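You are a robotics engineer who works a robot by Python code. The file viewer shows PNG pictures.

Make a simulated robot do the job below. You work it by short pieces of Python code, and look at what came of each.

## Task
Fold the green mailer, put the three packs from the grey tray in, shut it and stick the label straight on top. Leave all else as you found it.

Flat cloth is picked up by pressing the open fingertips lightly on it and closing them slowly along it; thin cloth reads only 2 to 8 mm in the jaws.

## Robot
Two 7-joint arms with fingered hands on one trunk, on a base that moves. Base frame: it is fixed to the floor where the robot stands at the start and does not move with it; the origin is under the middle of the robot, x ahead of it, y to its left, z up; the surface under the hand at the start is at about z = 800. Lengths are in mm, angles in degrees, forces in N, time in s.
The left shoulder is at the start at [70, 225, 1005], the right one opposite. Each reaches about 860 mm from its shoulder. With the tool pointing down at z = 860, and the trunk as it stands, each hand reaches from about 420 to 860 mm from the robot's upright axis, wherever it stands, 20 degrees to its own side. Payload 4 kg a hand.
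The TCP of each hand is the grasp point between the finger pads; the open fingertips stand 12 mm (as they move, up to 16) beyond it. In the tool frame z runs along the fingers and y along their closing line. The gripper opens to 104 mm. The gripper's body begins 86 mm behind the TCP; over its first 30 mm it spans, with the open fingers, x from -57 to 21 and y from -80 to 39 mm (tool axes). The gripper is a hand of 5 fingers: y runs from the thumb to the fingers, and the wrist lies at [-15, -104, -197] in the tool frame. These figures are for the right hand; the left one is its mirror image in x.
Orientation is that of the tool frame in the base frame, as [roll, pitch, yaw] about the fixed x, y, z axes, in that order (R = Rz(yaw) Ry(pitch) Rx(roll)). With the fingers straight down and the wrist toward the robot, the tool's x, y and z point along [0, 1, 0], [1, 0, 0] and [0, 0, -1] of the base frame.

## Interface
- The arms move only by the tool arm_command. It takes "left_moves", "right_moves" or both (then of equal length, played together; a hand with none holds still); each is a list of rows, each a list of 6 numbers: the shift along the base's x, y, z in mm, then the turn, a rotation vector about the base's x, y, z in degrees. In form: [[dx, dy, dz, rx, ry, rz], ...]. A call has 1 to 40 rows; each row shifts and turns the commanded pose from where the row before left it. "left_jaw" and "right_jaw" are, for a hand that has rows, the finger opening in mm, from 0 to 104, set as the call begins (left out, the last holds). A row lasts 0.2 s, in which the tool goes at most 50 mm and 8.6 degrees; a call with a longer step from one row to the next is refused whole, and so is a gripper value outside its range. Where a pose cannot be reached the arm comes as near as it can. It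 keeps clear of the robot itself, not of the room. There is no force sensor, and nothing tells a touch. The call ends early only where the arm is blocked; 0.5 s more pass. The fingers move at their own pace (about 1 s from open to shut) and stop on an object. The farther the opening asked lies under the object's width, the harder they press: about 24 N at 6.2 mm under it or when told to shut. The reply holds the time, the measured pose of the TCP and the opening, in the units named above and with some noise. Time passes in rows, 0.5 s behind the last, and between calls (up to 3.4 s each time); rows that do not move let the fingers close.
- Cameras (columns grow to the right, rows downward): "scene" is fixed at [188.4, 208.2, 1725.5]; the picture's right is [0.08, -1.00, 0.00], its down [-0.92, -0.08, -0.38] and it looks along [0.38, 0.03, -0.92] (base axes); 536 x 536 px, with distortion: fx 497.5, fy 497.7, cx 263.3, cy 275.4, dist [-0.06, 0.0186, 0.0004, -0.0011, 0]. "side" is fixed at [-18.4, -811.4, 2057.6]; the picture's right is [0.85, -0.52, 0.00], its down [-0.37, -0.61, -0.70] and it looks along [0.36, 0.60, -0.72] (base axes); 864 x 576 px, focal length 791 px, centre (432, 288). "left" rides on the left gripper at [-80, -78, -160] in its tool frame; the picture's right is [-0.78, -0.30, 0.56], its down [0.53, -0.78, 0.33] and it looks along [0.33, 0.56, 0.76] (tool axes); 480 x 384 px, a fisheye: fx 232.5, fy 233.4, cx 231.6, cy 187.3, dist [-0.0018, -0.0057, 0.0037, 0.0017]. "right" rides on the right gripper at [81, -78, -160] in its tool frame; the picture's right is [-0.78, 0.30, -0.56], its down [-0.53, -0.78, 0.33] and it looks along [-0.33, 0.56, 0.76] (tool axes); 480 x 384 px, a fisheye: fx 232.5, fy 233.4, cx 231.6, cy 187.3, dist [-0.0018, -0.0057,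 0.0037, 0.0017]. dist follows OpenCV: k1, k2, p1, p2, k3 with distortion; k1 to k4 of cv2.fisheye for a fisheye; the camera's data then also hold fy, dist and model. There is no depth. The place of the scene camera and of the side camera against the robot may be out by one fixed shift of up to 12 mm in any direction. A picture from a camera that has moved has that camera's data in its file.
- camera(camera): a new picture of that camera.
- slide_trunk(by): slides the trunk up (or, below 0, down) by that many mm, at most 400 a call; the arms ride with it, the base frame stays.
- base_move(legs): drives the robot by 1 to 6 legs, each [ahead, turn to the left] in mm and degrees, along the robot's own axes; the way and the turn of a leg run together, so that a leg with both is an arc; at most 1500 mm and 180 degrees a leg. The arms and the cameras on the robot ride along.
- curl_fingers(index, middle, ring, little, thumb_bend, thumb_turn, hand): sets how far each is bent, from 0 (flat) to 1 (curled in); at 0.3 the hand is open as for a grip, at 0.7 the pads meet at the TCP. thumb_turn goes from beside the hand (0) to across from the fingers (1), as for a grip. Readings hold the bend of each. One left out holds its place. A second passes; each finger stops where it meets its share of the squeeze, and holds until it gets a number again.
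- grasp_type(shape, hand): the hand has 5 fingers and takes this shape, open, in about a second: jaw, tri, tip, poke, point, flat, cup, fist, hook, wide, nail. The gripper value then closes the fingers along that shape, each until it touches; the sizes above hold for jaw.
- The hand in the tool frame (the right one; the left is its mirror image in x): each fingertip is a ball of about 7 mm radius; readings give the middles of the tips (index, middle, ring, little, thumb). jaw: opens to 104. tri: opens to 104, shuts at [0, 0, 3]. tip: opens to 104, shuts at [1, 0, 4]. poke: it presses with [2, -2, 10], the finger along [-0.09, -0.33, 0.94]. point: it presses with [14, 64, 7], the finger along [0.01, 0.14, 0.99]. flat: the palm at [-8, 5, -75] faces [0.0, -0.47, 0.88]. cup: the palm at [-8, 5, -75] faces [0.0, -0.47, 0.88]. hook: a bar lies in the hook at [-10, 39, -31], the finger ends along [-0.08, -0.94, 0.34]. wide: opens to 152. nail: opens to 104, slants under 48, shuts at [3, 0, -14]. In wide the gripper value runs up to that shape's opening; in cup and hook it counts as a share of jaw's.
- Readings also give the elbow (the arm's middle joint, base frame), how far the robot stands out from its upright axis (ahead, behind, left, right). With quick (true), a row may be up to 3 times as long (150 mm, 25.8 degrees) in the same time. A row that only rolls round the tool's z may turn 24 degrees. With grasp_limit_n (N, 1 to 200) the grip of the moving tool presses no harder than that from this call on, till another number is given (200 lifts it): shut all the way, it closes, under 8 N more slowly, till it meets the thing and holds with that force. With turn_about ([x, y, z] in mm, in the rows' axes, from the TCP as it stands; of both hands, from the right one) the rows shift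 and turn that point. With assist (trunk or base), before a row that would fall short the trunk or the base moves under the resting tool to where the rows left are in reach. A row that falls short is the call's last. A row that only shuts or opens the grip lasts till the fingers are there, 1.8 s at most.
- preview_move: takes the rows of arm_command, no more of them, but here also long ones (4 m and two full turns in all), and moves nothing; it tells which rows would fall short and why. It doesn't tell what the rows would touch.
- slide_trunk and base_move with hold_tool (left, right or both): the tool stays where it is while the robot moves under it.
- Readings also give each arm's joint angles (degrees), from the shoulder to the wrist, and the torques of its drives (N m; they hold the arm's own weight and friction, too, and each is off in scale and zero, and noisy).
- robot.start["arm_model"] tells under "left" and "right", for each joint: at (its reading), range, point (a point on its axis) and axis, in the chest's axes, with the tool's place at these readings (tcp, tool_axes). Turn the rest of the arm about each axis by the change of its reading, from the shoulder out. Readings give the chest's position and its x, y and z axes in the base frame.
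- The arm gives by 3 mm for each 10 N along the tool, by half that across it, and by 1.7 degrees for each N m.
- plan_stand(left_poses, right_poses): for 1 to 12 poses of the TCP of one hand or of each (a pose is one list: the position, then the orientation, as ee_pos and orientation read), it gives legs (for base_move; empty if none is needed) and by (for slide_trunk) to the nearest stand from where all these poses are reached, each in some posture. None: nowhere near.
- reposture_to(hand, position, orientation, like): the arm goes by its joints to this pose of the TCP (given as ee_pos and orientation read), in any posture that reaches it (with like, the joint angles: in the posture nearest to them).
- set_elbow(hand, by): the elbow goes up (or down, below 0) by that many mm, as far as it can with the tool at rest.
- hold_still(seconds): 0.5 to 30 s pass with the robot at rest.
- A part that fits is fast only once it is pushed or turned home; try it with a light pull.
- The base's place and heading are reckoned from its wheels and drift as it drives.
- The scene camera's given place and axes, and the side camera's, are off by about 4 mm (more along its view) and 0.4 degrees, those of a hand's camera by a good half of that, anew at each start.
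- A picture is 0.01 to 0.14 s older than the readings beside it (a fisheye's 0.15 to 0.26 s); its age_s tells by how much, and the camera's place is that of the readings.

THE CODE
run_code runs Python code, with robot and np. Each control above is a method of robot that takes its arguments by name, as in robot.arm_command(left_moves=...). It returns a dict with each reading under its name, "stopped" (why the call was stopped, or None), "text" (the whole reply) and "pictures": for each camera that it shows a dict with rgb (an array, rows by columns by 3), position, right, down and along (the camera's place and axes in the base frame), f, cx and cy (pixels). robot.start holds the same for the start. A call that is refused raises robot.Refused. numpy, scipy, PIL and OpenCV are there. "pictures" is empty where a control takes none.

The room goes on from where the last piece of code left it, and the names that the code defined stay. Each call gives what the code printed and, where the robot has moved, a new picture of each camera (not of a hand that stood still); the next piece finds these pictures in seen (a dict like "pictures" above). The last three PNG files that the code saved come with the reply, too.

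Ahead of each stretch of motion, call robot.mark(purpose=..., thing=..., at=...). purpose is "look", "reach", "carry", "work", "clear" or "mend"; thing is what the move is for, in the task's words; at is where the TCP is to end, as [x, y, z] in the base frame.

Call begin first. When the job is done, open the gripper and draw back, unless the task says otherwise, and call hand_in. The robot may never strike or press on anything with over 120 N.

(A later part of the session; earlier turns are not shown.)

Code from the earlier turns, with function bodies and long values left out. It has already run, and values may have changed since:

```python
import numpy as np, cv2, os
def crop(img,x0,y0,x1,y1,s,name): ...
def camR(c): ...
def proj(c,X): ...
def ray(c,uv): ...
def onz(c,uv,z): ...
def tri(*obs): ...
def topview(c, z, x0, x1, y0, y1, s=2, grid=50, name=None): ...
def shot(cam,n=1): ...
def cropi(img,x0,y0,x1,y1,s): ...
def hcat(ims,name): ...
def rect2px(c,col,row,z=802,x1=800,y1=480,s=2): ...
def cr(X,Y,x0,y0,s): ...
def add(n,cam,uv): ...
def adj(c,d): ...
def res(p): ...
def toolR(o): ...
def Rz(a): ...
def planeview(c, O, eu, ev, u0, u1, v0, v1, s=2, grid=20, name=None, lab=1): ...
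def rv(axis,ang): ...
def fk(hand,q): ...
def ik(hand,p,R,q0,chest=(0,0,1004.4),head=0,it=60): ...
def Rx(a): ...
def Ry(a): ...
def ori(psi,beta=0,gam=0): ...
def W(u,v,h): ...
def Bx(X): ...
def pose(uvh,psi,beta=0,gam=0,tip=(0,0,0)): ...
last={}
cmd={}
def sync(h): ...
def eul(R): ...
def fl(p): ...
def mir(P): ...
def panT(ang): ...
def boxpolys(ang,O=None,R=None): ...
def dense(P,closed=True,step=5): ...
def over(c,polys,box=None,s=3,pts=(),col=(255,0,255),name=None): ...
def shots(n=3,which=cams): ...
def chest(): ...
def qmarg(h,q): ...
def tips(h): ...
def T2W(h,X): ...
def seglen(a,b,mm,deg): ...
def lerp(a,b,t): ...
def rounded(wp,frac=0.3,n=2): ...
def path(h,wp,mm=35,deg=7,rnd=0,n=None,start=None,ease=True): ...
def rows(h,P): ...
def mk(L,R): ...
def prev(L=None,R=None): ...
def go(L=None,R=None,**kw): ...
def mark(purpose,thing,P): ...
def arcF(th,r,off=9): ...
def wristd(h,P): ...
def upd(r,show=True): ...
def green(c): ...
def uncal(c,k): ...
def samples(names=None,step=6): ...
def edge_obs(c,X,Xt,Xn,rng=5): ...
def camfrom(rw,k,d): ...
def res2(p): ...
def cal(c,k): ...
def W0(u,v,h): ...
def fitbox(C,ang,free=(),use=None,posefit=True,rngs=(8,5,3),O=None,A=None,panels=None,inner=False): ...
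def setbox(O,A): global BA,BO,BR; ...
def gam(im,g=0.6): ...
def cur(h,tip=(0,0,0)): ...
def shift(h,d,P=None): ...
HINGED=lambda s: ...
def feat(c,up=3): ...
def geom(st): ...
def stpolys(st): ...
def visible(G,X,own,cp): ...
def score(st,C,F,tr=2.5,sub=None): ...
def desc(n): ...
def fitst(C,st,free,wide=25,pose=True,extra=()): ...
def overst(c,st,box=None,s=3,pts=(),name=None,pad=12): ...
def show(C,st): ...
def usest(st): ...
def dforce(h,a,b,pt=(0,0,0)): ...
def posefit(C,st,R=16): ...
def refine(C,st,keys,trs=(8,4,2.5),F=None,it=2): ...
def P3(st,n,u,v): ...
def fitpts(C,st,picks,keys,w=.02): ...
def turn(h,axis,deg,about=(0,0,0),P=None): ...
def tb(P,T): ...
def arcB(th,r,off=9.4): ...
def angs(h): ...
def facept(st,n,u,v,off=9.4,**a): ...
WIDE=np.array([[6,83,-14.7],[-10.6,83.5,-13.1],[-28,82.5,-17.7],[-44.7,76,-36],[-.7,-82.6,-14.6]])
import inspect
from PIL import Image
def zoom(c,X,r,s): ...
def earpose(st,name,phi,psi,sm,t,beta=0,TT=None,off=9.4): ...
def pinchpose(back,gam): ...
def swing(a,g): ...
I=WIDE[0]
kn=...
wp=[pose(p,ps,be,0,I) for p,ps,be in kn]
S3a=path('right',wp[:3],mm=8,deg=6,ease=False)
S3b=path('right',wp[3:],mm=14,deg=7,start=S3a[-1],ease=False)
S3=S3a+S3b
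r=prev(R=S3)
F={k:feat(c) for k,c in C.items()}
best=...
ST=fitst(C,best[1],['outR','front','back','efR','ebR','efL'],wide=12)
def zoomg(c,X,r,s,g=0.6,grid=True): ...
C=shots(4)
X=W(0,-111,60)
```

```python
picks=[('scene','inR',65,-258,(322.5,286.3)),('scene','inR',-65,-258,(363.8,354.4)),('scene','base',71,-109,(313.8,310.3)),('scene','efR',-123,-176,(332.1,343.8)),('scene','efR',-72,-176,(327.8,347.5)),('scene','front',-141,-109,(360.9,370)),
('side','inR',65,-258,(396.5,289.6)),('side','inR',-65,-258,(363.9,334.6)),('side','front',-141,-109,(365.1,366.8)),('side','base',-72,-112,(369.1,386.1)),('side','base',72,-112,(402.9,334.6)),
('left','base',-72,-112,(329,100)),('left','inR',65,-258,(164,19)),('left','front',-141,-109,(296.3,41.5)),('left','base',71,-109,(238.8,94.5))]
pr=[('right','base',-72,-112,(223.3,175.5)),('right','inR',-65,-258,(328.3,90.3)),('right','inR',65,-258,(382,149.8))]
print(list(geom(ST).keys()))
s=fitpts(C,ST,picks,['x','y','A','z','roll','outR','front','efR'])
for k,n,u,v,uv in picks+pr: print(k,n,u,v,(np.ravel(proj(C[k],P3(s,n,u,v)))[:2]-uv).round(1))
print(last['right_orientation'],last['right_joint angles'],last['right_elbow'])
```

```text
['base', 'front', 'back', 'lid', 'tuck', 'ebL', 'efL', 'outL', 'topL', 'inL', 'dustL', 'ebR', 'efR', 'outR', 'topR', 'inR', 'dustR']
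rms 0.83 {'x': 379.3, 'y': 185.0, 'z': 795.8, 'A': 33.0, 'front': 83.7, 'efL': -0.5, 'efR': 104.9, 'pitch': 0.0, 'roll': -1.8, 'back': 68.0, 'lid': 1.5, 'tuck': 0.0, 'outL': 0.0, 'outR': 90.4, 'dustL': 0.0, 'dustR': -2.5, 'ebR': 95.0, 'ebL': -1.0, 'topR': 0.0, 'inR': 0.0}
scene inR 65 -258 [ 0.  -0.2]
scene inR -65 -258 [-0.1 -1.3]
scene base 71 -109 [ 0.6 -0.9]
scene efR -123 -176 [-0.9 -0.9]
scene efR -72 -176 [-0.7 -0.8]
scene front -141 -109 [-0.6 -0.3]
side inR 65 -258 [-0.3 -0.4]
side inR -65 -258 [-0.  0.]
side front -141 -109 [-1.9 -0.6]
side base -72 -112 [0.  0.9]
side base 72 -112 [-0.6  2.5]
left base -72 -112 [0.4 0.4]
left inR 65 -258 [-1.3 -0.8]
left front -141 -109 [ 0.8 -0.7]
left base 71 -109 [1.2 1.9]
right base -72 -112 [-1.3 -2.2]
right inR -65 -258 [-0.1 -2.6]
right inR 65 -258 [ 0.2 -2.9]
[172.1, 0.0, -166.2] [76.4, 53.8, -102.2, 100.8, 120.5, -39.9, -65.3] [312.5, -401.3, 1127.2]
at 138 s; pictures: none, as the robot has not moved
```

```python
ST=fitpts(C,{**ST,'z':802.4,'roll':0},picks,['x','y','A','outR','front','efR'])
usest(ST)
print([Bx(t).round(0) for t in tips('left')],[Bx(t).round(0) for t in tips('right')],angs('left'),angs('right'),cur('right'))
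def ftip(g): return np.array([0,(g+15)/2,np.interp(g,[0,30,56,80,104,130,152],[4,7,8,7,3.5,-4,-13.5])])
def rollpose(side,u,x,h,beta,g,which='f',dpsi=0):
    t=ftip(g)*(np.array([1,1,1]) if which=='f' else np.array([1,-1,1]))
    return pose((u,side*(111.5-x),h),-side*90+dpsi,beta,0,t)
G=45
kn=[(7.8,111.5,32),(25,107,36),(38.4,96.3,35),(47.5,83,25),(51,70,15),(50.5,59,8)]
wp=[rollpose(-1,-28,x,h,b,G,dpsi=-3) for x,h,b in kn]
R1=path('right',[wp[0]],n=6,ease=False)
R2=path('right',wp[1:],mm=11,deg=6,start=R1[-1],ease=False)
TT=[ftip(G),ftip(G)*[1,-1,1],(-15,-104,-197),(81,-78,-160)]
for P in R1+R2: print(tb(P,TT).astype(int).tolist())
print(wristd('right',R1+R2))
r=prev(R=R1+R2)
print(robot.start['arm_model']['right'].keys() if isinstance(robot.start['arm_model']['right'],dict) else '')
print([j['range'] for j in robot.start['arm_model']['right']['joints']] if 'joints' in robot.start['arm_model']['right'] else robot.start['arm_model']['right'])
```

```text
rms 1.23 {'x': 378.1, 'y': 185.8, 'z': 802.4, 'A': 32.5, 'front': 83.8, 'efL': -0.5, 'efR': 105.3, 'pitch': 0.0, 'roll': 0.0, 'back': 68.0, 'lid': 1.5, 'tuck': 0.0, 'outL': 0.0, 'outR': 91.8, 'dustL': 0.0, 'dustR': -2.5, 'ebR': 95.0, 'ebL': -1.0, 'topR': 0.0, 'inR': 0.0}
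[array([-18.,  -6.,  11.]), array([-11.,  12.,   9.]), array([-2., 24., 13.]), array([ 1., 41., 32.]), array([-117.,   58.,  -14.])] [array([ -79., -118.,   51.]), array([ -55., -123.,   54.]), array([ -41., -126.,   58.]), array([ -26., -140.,   78.]), array([-120., -274.,   33.])] [-30.2   8.    0. ] [70.7  8.  -0. ] [ -89.26 -187.05   32.89]
[[-70, -148, 43], [-87, -205, 31], [-104, -319, 215], [-187, -260, 185]]
[[-62, -139, 57], [-76, -195, 40], [-90, -323, 216], [-175, -266, 189]]
[[-53, -130, 71], [-65, -185, 50], [-74, -325, 217], [-162, -270, 192]]
[[-45, -121, 84], [-53, -175, 60], [-58, -327, 216], [-148, -274, 194]]
[[-36, -112, 98], [-42, -165, 70], [-42, -327, 215], [-134, -277, 196]]
[[-28, -104, 111], [-31, -155, 80], [-25, -326, 214], [-118, -280, 196]]
[[-28, -94, 109], [-31, -144, 75], [-25, -320, 203], [-118, -273, 187]]
[[-28, -85, 106], [-31, -133, 70], [-25, -314, 193], [-119, -266, 178]]
[[-28, -76, 99], [-31, -125, 64], [-25, -304, 189], [-119, -257, 173]]
[[-28, -70, 91], [-31, -121, 60], [-25, -291, 197], [-118, -244, 179]]
[[-28, -64, 84], [-31, -118, 58], [-24, -274, 211], [-118, -229, 189]]
[[-28, -62, 76], [-31, -118, 56], [-23, -257, 224], [-117, -216, 198]]
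[[-28, -61, 68], [-31, -119, 54], [-22, -240, 235], [-116, -201, 205]]
[[-28, -61, 59], [-31, -120, 51], [-21, -223, 243], [-116, -187, 210]]
[449. 463. 477. 491. 507. 522. 524. 525. 524. 517. 509. 502. 496. 492.]
PREVIEW: every row is in reach
right fingertips at the last pose, as now bent (base frame): [[356.0, 153.0, 886.0], [374.0, 167.0, 889.0], [386.0, 176.0, 893.0], [407.0, 178.0, 913.0], [445.0, 18.0, 868.0]]
dict_keys(['at', 'range', 'point', 'axis', 'slides', 'tcp', 'tool_axes'])
{'at': [98.53, 18.04, -71.46, 90.83, -117.13, 98.4, -113.69], 'range': [[-66.0, 170.0], [-23.0, 147.0], [-147.0, 147.0], [2.0, 144.0], [-164.0, 164.0], [-115.0, 115.0], [-172.0, 172.0]], 'point': [[69.9, -155.2, 0.0], [69.9, -225.2, 0.0], [162.9, -255.8, 14.0], [385.0, -309.3, 53.8], [426.7, -225.4, 92.0], [475.0, -34.5, 167.1], [508.1, -34.4, 123.2]], 'axis': [[0.0, -1.0, -0.0002], [0.1485, 0.0002, -0.9889], [0.9403, -0.3096, 0.1412], [-0.2382, -0.3025, 0.9229], [0.2295, 0.9058, 0.3561], [-0.7312, 0.4019, -0.5512], [0.6019, 0.0001, -0.7985]], 'slides': [False, False, False, False, False, False, False], 'tcp': [579.5, -19.4, -30.1], 'tool_axes': [[0.0, 1.0, 0.0001], [1.0, 0.0, 0.0002], [0.0002, 0.0001, -1.0]]}
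at 138 s; pictures: scene, side
```

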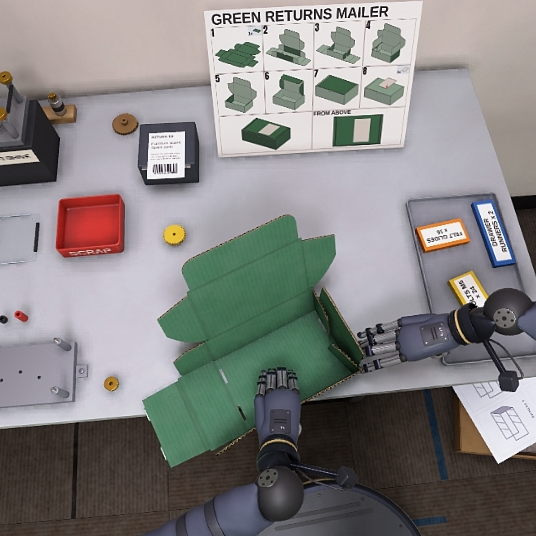

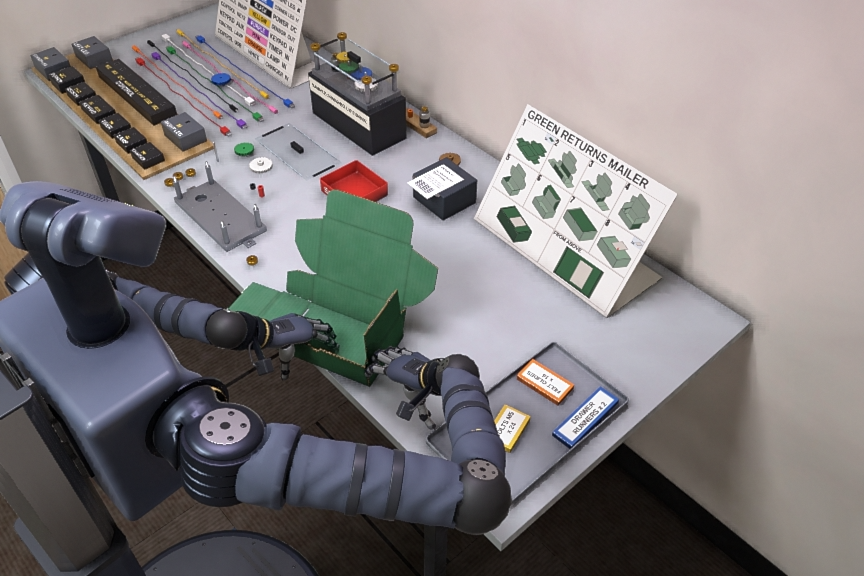

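```python
w0=rollpose(-1,-65,-24,80,14,G,dpsi=2)
R1=path('right',[w0],n=3,ease=False)
R1+=path('right',[rollpose(-1,-48,-10,104,24,G,dpsi=1),wp[0]],start=w0,n=4,ease=False)
R2=path('right',wp[1:],mm=11,deg=6,start=R1[-1],ease=False)
r=prev(R=R1+R2)
if 'short' not in r['text']:
    mark('work','right inner wall of the green mailer',R2); go(R=R1+R2,right_jaw=G)
    print([Bx(t).round(0) for t in tips('right')])
    C=shots(3)
    s=posefit(C,{**ST,'outR':88,'efR':92,'ebR':90,'topR':55,'inR':55})
    ST=fitst(C,s,['back','front','outR',('topR','inR')],wide=18)
    show(C,ST)
```

```text
PREVIEW: every row is in reach
right fingertips at the last pose, as now bent (base frame): [[356.0, 153.0, 886.0], [374.0, 167.0, 889.0], [386.0, 176.0, 893.0], [407.0, 178.0, 913.0], [445.0, 18.0, 868.0]]
t 141.8 stopped None
  left box [-69.7  30.8  -1.8] err(box) [ 0.7  0.8 13.2] [-1.5 -3.5  0.8] gap 105.2 q [ 22.  38. -65. 128.  -7. -76.  63.]
  right box [-28.2 -90.5  79.6] err(box) [ 1.4  1.2 17.3] [ 2.2 -0.7 -0.3] gap 44.3 q [ 73.  34. -88.  87. 119. -56. -67.]
[array([-32., -61.,  82.]), array([-16., -68.,  81.]), array([  0., -63.,  86.]), array([ 16., -63.,  97.]), array([ -30., -120.,   71.])]
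{'x': 373.9, 'y': 185.5, 'z': 802.4, 'A': 31.7, 'front': 86.3, 'efL': -0.5, 'efR': 92.0, 'pitch': 0.0, 'roll': 0.0, 'back': 69.5, 'lid': 1.5, 'tuck': 0.0, 'outL': 0.0, 'outR': 100.5, 'dustL': 0.0, 'dustR': -2.5, 'ebR': 90.0, 'ebL': -1.0, 'topR': 76.0, 'inR': 76.0} start-frame [-63.3  38.4  -0. ]
at 142 s; pictures: scene, right, left, side, a.png, b.png
```

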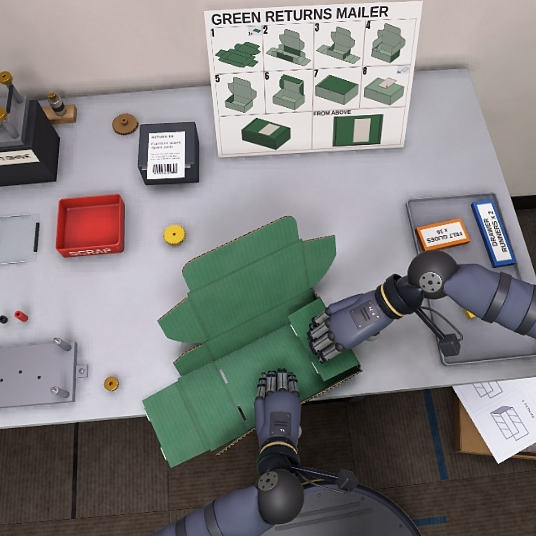

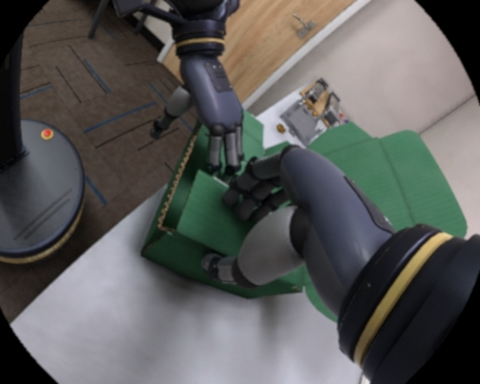

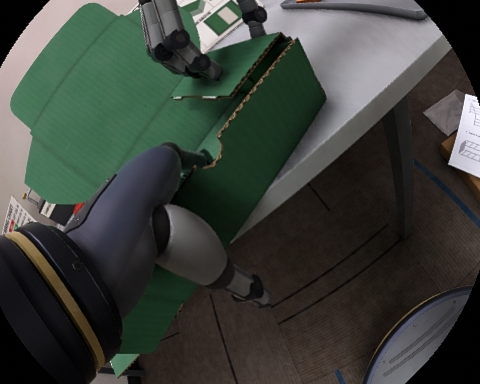

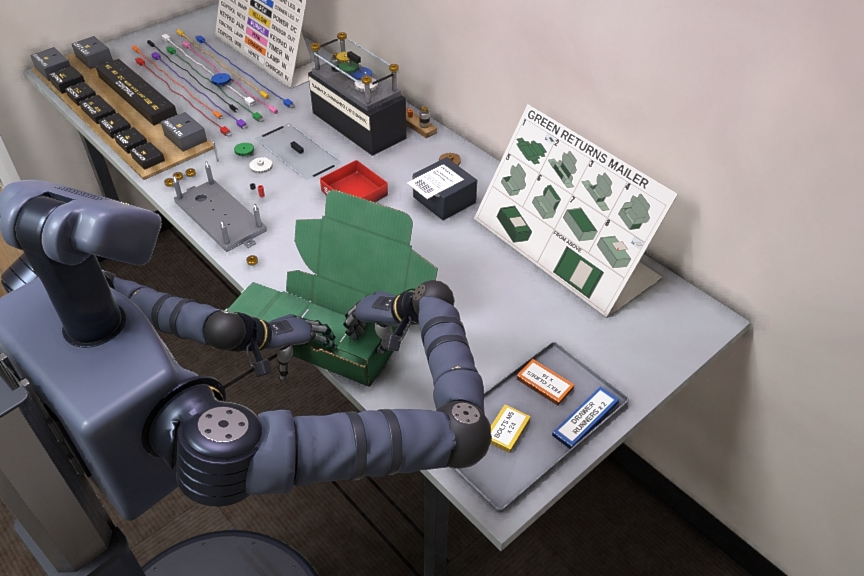

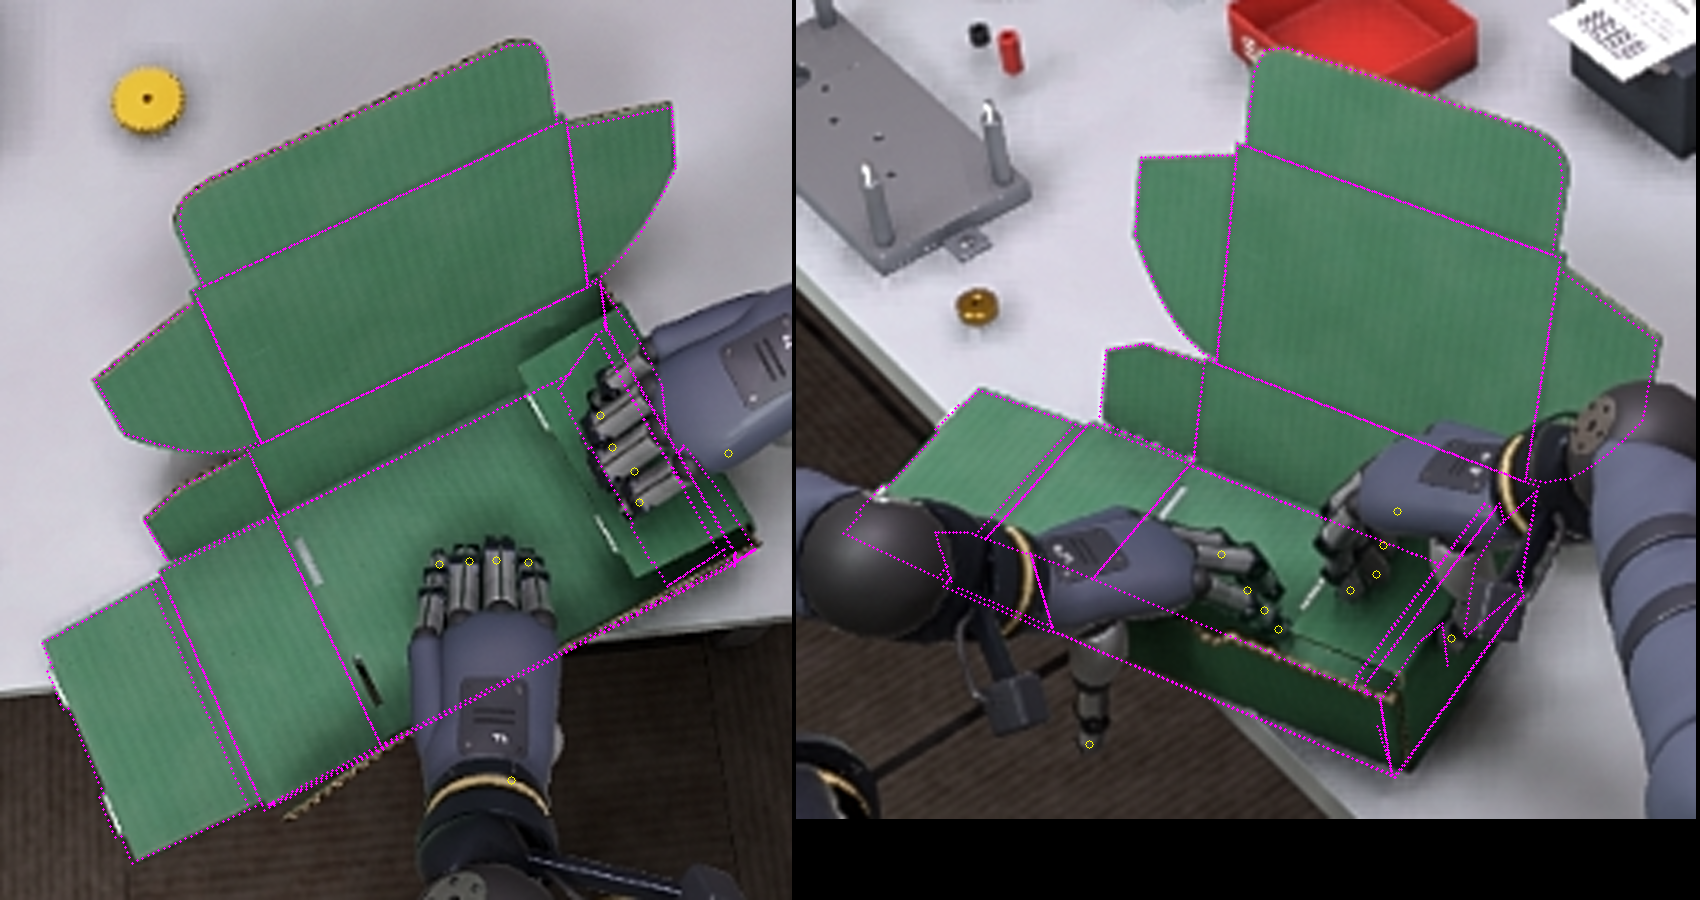

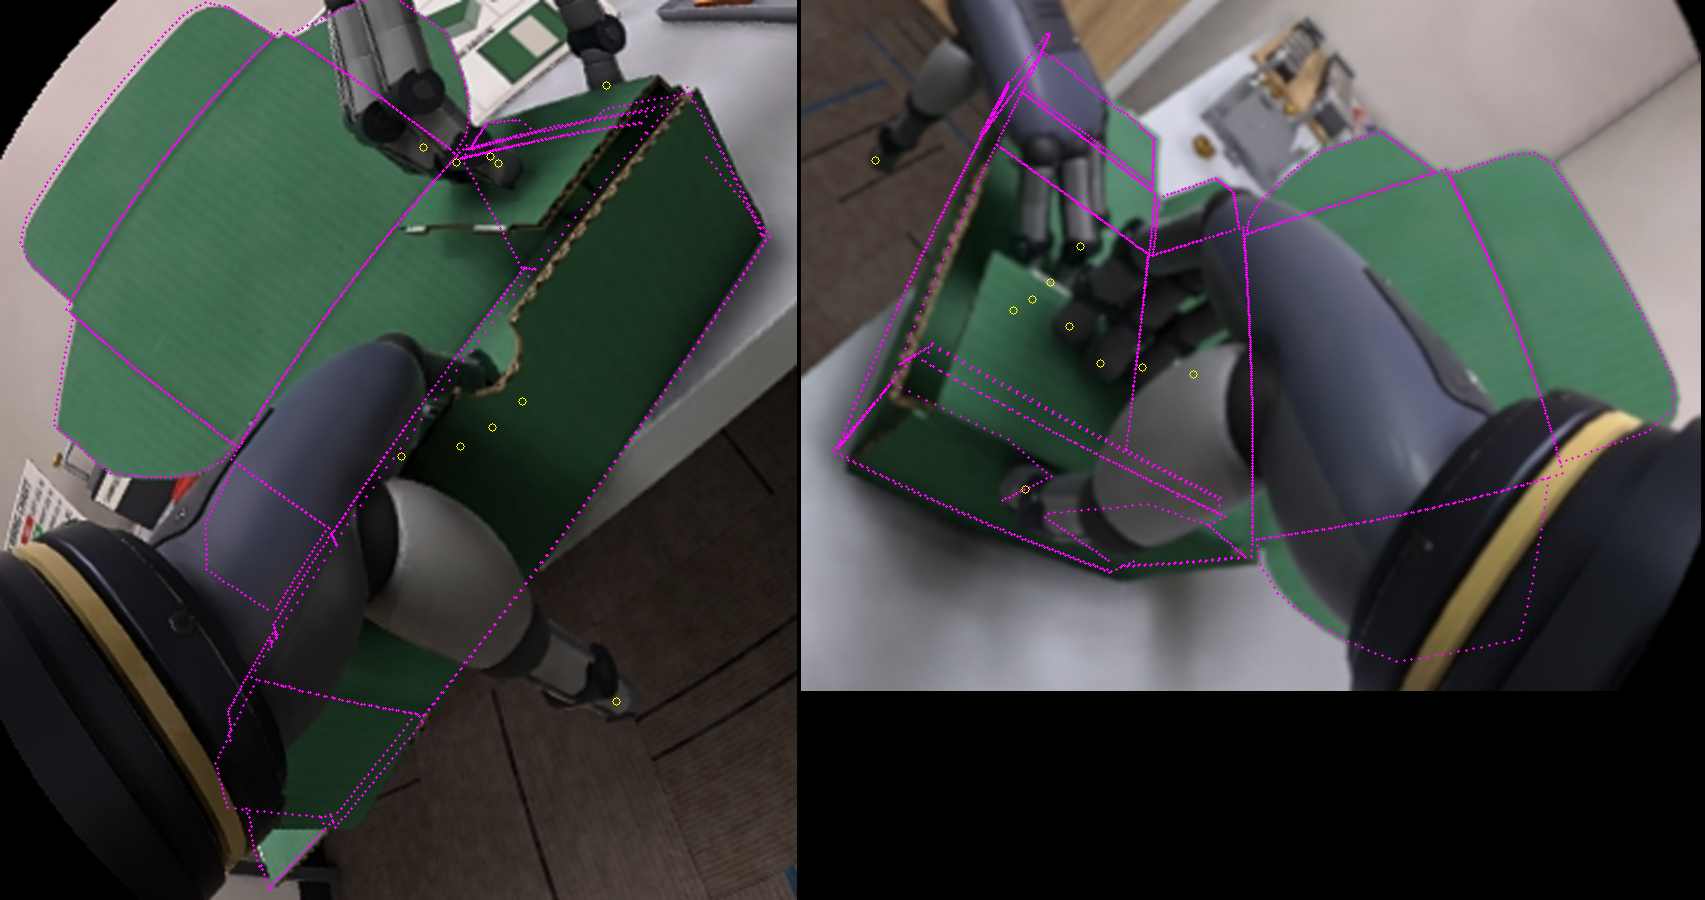

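```python
usest(ST)
X=W(0,-95,65)
hcat([zoomg(C['scene'],X,56,8),zoomg(C['side'],X,64,7)],'a.png')
hcat([zoomg(C['left'],W(-20,-80,50),90,5),zoomg(C['right'],X,112,4)],'b.png')
print(last['right_bend'],last['right_fingertips'])
```

```text
origin 275 282 scale 8
origin 310 274 scale 7
origin 152 -7 scale 5
origin 122 134 scale 4
[0.53, 0.58, 0.53, 0.53, 0.54, 1.0] [[5.3, 29.0, 2.8], [-11.1, 23.4, 2.6], [-26.9, 29.9, -0.6], [-42.7, 32.4, -11.8], [-0.1, -30.7, 3.0]]
at 142 s; pictures: a.png, b.png
```

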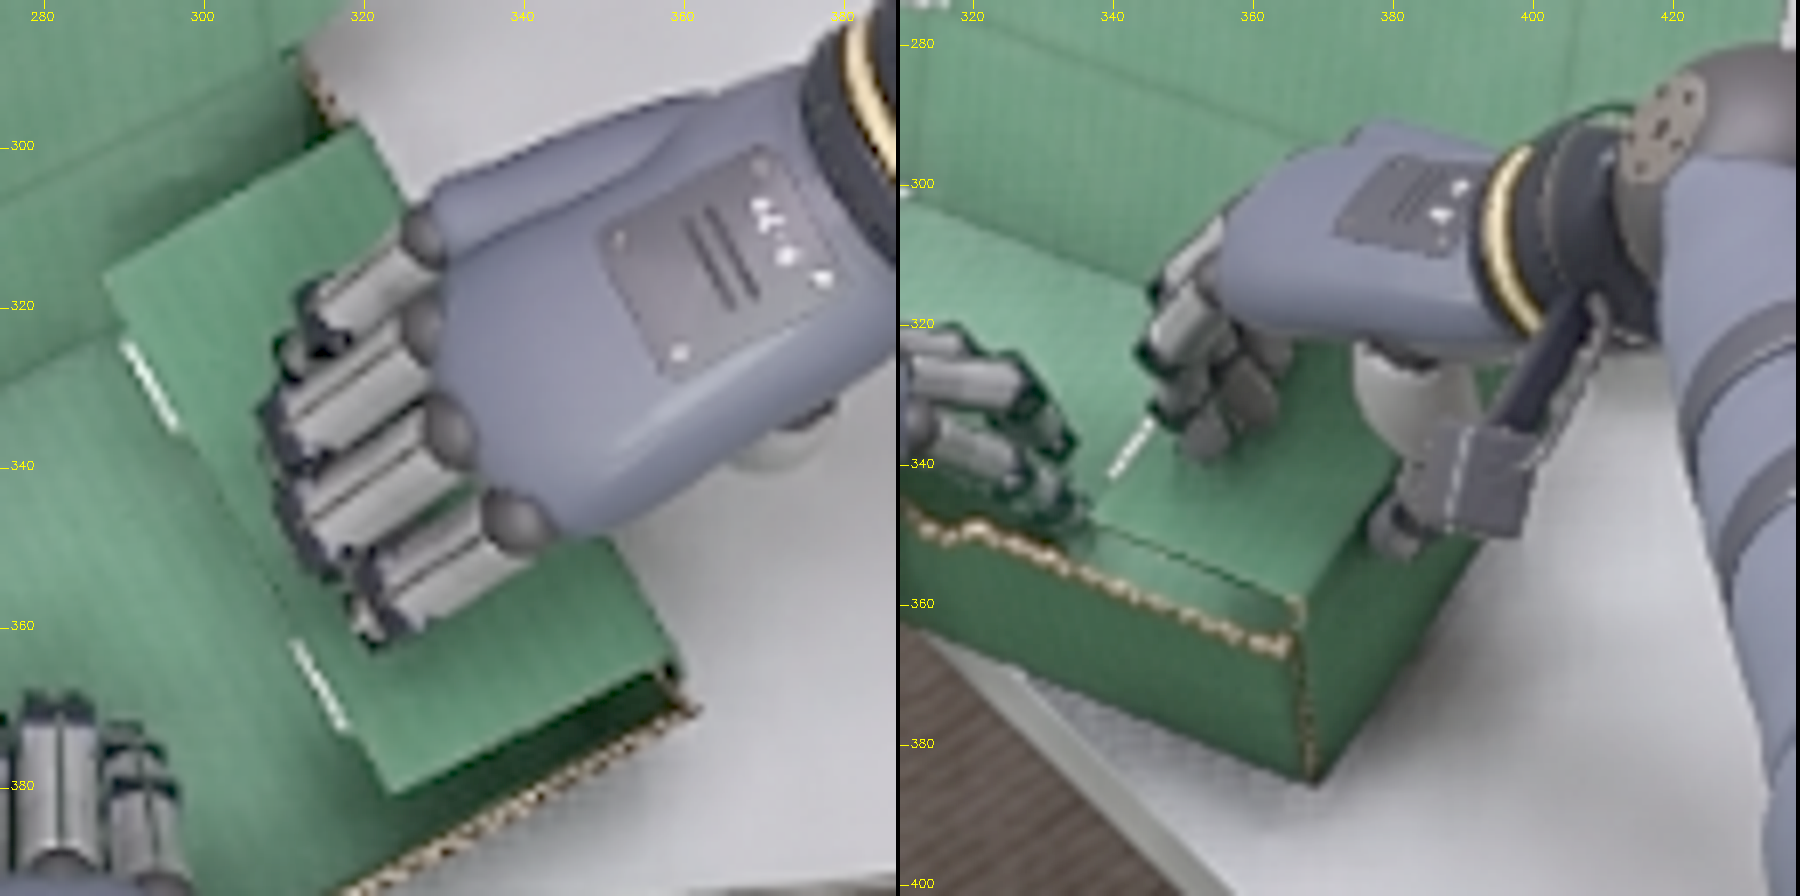

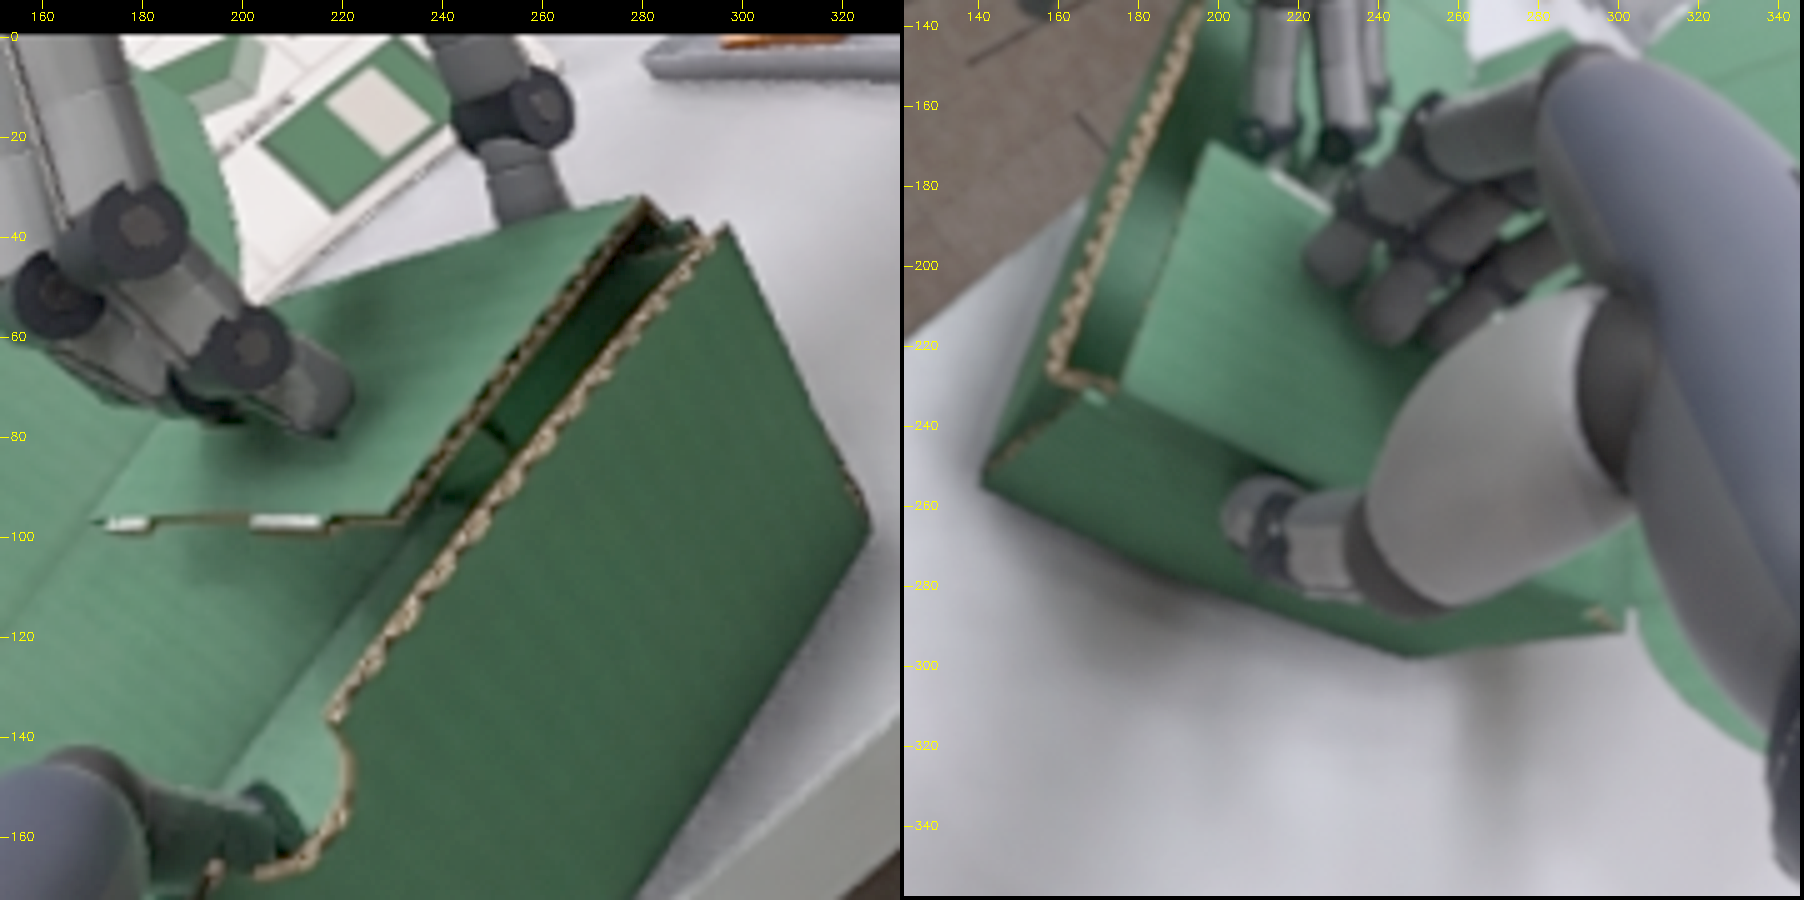

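```python
ST.update(outR=90.,topR=15.,inR=78.,efR=92.,ebR=95.)
C0=C
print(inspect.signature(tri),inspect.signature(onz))
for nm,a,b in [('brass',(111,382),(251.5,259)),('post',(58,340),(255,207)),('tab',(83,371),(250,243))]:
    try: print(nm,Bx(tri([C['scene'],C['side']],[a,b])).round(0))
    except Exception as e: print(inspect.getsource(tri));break
JAWR=np.array([[6,59,3],[-11,59,4],[-28,60,0],[-43,57,-19],[0,-60,2.]]);JAWL=JAWR*[-1,1,1];ML=JAWL[1]
arc=[earpose(ST,'ebL',f,ps,sm,25,be,JAWL) for f,ps,sm,be in [(-22,-110,48,-6),(10,-110,46,-6),(35,-106,46,-5),(60,-98,44,-3),(85,-84,40,0),(110,-66,34,2),(135,-48,30,3),(155,-33,28,3),(174,-22,28,3)]]
wp=[shift('left',(0,4,50)),pose((5,95,100),-55,0,0,ML),pose((60,200,85),-90,-5,0,ML),pose((125,205,42),-108,-6,0,ML),arc[0]]
L1=path('left',wp,mm=42,deg=7.8,rnd=0.3)
L2=path('left',arc[1:],mm=17,deg=7,start=L1[-1])
TT=np.r_[JAWL,[(15,-104,-197),(-80,-78,-160)]]
for P in L1+L2: print(tb(P,TT).astype(int).tolist())
print(wristd('left',L1+L2),len(L1),len(L2))
r=prev(L=L1+L2)
```

```text
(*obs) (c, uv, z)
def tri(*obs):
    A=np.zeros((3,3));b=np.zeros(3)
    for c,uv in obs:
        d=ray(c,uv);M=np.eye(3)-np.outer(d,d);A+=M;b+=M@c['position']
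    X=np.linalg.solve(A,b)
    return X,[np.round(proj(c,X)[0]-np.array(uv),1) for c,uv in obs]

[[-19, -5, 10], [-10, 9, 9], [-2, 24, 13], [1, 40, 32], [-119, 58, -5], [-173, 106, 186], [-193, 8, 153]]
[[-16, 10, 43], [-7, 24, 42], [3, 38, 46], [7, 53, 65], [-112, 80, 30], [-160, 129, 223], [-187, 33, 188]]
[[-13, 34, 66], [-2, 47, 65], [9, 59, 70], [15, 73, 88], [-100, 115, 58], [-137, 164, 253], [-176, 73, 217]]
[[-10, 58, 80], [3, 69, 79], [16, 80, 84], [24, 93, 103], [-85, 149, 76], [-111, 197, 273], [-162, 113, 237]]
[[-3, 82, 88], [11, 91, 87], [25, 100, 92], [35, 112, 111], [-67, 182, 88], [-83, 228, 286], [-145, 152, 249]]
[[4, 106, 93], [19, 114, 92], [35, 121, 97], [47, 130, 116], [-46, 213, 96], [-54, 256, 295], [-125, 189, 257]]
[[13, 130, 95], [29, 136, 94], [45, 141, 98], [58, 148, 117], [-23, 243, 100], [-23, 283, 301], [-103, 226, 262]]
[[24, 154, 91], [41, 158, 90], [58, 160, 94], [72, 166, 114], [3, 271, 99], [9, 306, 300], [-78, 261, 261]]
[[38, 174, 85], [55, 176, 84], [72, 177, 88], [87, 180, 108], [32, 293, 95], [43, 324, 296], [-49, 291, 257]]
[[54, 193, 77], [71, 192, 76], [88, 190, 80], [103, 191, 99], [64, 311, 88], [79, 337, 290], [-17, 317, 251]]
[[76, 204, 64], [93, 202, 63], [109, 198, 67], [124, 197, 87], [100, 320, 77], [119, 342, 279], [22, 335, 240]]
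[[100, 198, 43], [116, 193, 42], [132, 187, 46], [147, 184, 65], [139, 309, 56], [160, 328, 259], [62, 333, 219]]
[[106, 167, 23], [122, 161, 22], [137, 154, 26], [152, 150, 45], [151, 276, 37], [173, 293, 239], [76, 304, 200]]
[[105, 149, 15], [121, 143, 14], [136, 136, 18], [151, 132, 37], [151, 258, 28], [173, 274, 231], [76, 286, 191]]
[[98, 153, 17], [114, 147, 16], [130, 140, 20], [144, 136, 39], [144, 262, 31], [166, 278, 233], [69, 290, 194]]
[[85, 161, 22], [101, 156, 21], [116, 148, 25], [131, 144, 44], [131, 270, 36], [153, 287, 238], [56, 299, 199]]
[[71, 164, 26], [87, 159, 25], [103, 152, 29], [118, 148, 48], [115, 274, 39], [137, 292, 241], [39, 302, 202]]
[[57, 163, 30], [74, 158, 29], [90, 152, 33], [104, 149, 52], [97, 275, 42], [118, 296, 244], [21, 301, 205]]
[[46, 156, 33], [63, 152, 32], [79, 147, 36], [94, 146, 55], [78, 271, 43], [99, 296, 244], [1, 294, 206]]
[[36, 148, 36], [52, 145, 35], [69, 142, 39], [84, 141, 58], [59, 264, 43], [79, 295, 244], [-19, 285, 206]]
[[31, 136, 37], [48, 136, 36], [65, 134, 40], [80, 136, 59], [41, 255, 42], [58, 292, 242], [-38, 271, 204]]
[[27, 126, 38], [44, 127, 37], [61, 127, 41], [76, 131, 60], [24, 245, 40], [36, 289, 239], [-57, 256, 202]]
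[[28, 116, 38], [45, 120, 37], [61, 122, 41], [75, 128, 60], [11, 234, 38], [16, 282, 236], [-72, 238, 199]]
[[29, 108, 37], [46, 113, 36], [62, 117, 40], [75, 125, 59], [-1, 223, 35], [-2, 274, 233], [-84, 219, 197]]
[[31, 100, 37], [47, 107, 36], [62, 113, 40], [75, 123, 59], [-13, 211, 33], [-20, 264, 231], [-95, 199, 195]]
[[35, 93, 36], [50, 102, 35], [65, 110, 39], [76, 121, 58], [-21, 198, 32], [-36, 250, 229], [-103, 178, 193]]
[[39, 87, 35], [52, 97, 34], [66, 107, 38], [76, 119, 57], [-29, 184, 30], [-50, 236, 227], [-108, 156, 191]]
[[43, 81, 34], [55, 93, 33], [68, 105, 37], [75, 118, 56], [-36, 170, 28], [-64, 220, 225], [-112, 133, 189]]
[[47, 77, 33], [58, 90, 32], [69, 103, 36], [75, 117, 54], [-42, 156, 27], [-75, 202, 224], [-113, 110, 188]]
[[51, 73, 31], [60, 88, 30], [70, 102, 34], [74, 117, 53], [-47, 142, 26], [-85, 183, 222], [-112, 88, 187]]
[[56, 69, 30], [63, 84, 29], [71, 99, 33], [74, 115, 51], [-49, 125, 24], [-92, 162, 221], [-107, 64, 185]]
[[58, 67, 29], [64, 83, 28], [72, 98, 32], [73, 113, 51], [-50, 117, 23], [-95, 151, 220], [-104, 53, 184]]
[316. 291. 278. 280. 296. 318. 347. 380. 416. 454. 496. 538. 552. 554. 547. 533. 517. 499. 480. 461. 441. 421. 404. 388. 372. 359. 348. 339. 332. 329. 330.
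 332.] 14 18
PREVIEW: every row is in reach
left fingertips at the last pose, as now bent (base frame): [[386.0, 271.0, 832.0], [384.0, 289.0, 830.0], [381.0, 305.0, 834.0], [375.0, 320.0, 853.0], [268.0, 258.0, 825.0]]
at 142 s; pictures: scene, side
```

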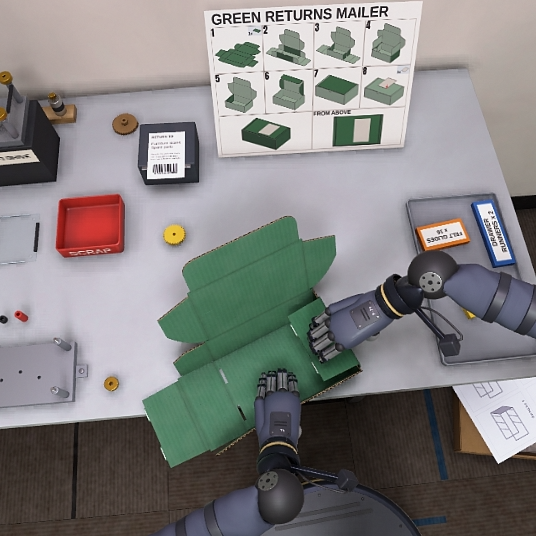

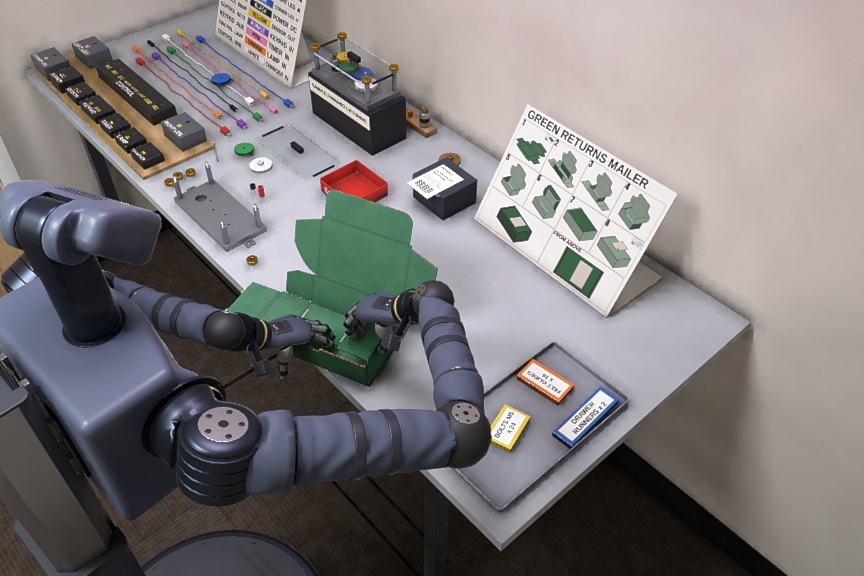

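```python
for nm,a,b in [('brass',(111,382),(251.5,259)),('post',(56,340),(255,207)),('post2',(53,392),(222,222)),('tab',(83,371),(250,243))]:
    X,e=tri((C['scene'],a),(C['side'],b));print(nm,Bx(X).round(0),e)
a0=shift('left',(24,2,0),earpose(ST,'ebL',0,-110,48,25,-5,JAWL))
wp=[shift('left',(0,4,72)),pose((5,95,112),-55,0,0,ML),pose((60,200,88),-90,-4,0,ML),pose((128,205,45),-108,-5,0,ML),a0]
L1=path('left',wp,mm=42,deg=7.8,rnd=0.3)
arc[1]=earpose(ST,'ebL',8,-110,48,25,-5,JAWL)
L2=path('left',arc[1:],mm=18,deg=7.3,start=L1[-1])
for P in L1+L2[:4]: print(tb(P,TT).astype(int).tolist())
print(len(L1),len(L2))
```

```text
brass [119. 296.  10.] [array([-0.2,  0.6]), array([ 0.4, -0.2])]
post [216. 346.  72.] [array([ 0., -0.]), array([-0., -0.])]
post2 [129. 375.  81.] [array([ 0.6, -1.4]), array([-1.1,  0.2])]
tab [165. 336.   5.] [array([ 0.1, -0.3]), array([-0.2,  0. ])]
[[-19, -6, 10], [-10, 9, 10], [-2, 23, 14], [1, 39, 32], [-119, 57, -5], [-173, 105, 186], [-193, 7, 153]]
[[-18, 2, 49], [-9, 16, 48], [0, 31, 52], [4, 46, 70], [-116, 68, 34], [-167, 117, 226], [-190, 20, 192]]
[[-15, 24, 76], [-4, 37, 75], [7, 50, 79], [12, 65, 98], [-105, 101, 65], [-147, 150, 259], [-181, 57, 224]]
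[[-12, 49, 92], [0, 61, 92], [13, 72, 96], [20, 86, 115], [-92, 136, 87], [-122, 185, 283], [-168, 98, 247]]
[[-6, 73, 100], [7, 83, 99], [21, 93, 103], [31, 105, 122], [-75, 170, 98], [-94, 217, 296], [-152, 137, 259]]
[[1, 97, 103], [16, 105, 102], [31, 113, 106], [42, 123, 125], [-54, 202, 104], [-65, 247, 303], [-133, 176, 265]]
[[10, 121, 103], [26, 128, 103], [42, 134, 107], [54, 142, 126], [-31, 233, 107], [-34, 275, 307], [-112, 214, 269]]
[[20, 146, 100], [37, 150, 99], [53, 154, 103], [67, 160, 122], [-6, 262, 105], [-3, 301, 306], [-87, 251, 267]]
[[34, 168, 93], [50, 170, 92], [67, 171, 96], [82, 176, 115], [23, 286, 100], [32, 321, 301], [-59, 284, 262]]
[[50, 187, 84], [67, 187, 83], [84, 186, 87], [99, 188, 106], [54, 306, 93], [68, 337, 294], [-26, 312, 255]]
[[69, 203, 72], [86, 201, 71], [103, 197, 75], [118, 197, 95], [89, 320, 82], [107, 346, 284], [10, 335, 245]]
[[97, 204, 53], [113, 200, 52], [129, 194, 56], [144, 192, 75], [132, 317, 64], [153, 340, 266], [55, 341, 227]]
[[112, 182, 31], [129, 177, 30], [144, 170, 34], [159, 166, 53], [157, 292, 42], [180, 312, 244], [83, 322, 205]]
[[113, 165, 21], [129, 159, 20], [144, 152, 24], [159, 148, 43], [159, 274, 32], [182, 294, 235], [85, 305, 195]]
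[[104, 165, 22], [120, 159, 21], [136, 152, 25], [150, 148, 44], [150, 274, 33], [173, 294, 235], [76, 305, 196]]
[[87, 166, 23], [103, 160, 22], [118, 153, 26], [133, 149, 45], [133, 275, 34], [156, 295, 237], [59, 306, 197]]
[[71, 165, 26], [87, 159, 25], [103, 153, 29], [117, 149, 49], [114, 275, 38], [136, 296, 240], [39, 304, 201]]
[[56, 163, 31], [72, 159, 30], [88, 152, 33], [103, 150, 53], [94, 275, 42], [116, 297, 244], [19, 301, 205]]
14 17
at 142 s; pictures: none, as the robot has not moved
```

```python
r=prev(L=L1+L2)
if 'short' not in r['text']:
    mark('reach','back left ear of the green mailer',L1); go(L=L1)
    C=shots(2,['scene','side']); s=fitst(C,ST,['back','front'],wide=6)
    if abs(s['A']-ST['A'])<2 and np.hypot(s['x']-ST['x'],s['y']-ST['y'])<5:
        mark('work','back left ear of the green mailer',L2); go(L=L2)
        s['ebL']=168
    C=shots(3)
    ST=fitst(C,s,['back','front','ebL','efL'],wide=12)
    show(C,ST)
```

```text
PREVIEW: every row is in reach
left fingertips at the last pose, as now bent (base frame): [[386.0, 271.0, 832.0], [384.0, 289.0, 830.0], [381.0, 305.0, 834.0], [375.0, 320.0, 853.0], [268.0, 259.0, 825.0]]
t 146.0 stopped None
  left box [134.6 219.2  28.5] err(box) [-3.9  1.5 -0.8] [-0.1 -0.1 -0.2] gap 105.6 q [ 54.  47. -54.  67.  97. -84. -83.]
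  right box [-22.1 -93.5  79.1] err(box) [ 2.4  0.6 16.8] [ 2.4 -0.4 -0.3] gap 45.9 q [ 73.  34. -88.  87. 119. -56. -66.]
{'x': 375.5, 'y': 184.7, 'z': 802.4, 'A': 32.3, 'front': 87.8, 'efL': -0.5, 'efR': 92.0, 'pitch': 0.0, 'roll': 0.0, 'back': 70.0, 'lid': 1.5, 'tuck': 0.0, 'outL': 0.0, 'outR': 90.0, 'dustL': 0.0, 'dustR': -2.5, 'ebR': 95.0, 'ebL': -1.0, 'topR': 15.0, 'inR': 78.0} start-frame [-61.9  37.2  -0. ]
t 150.0 stopped None
  left box [ 3.  95.  29.2] err(box) [-2.5  0.5  0.6] [-0.3 -0.3 -0.2] gap 105.3 q [ 26.  46. -50. 126.  17. -78.  55.]
  right box [-21.9 -93.1  78.9] err(box) [ 2.5  1.  16.6] [ 2.4 -0.5 -0.2] gap 46.4 q [ 73.  34. -88.  87. 119. -56. -66.]
{'x': 375.6, 'y': 185.8, 'z': 802.4, 'A': 32.1, 'front': 83.3, 'efL': -7.5, 'efR': 92.0, 'pitch': 0.0, 'roll': 0.0, 'back': 70.0, 'lid': 1.5, 'tuck': 0.0, 'outL': 0.0, 'outR': 90.0, 'dustL': 0.0, 'dustR': -2.5, 'ebR': 95.0, 'ebL': 166.5, 'topR': 15.0, 'inR': 78.0} start-frame [-61.6  38.3  -0. ]
at 150 s; pictures: scene, left, side, a.png, b.png
```

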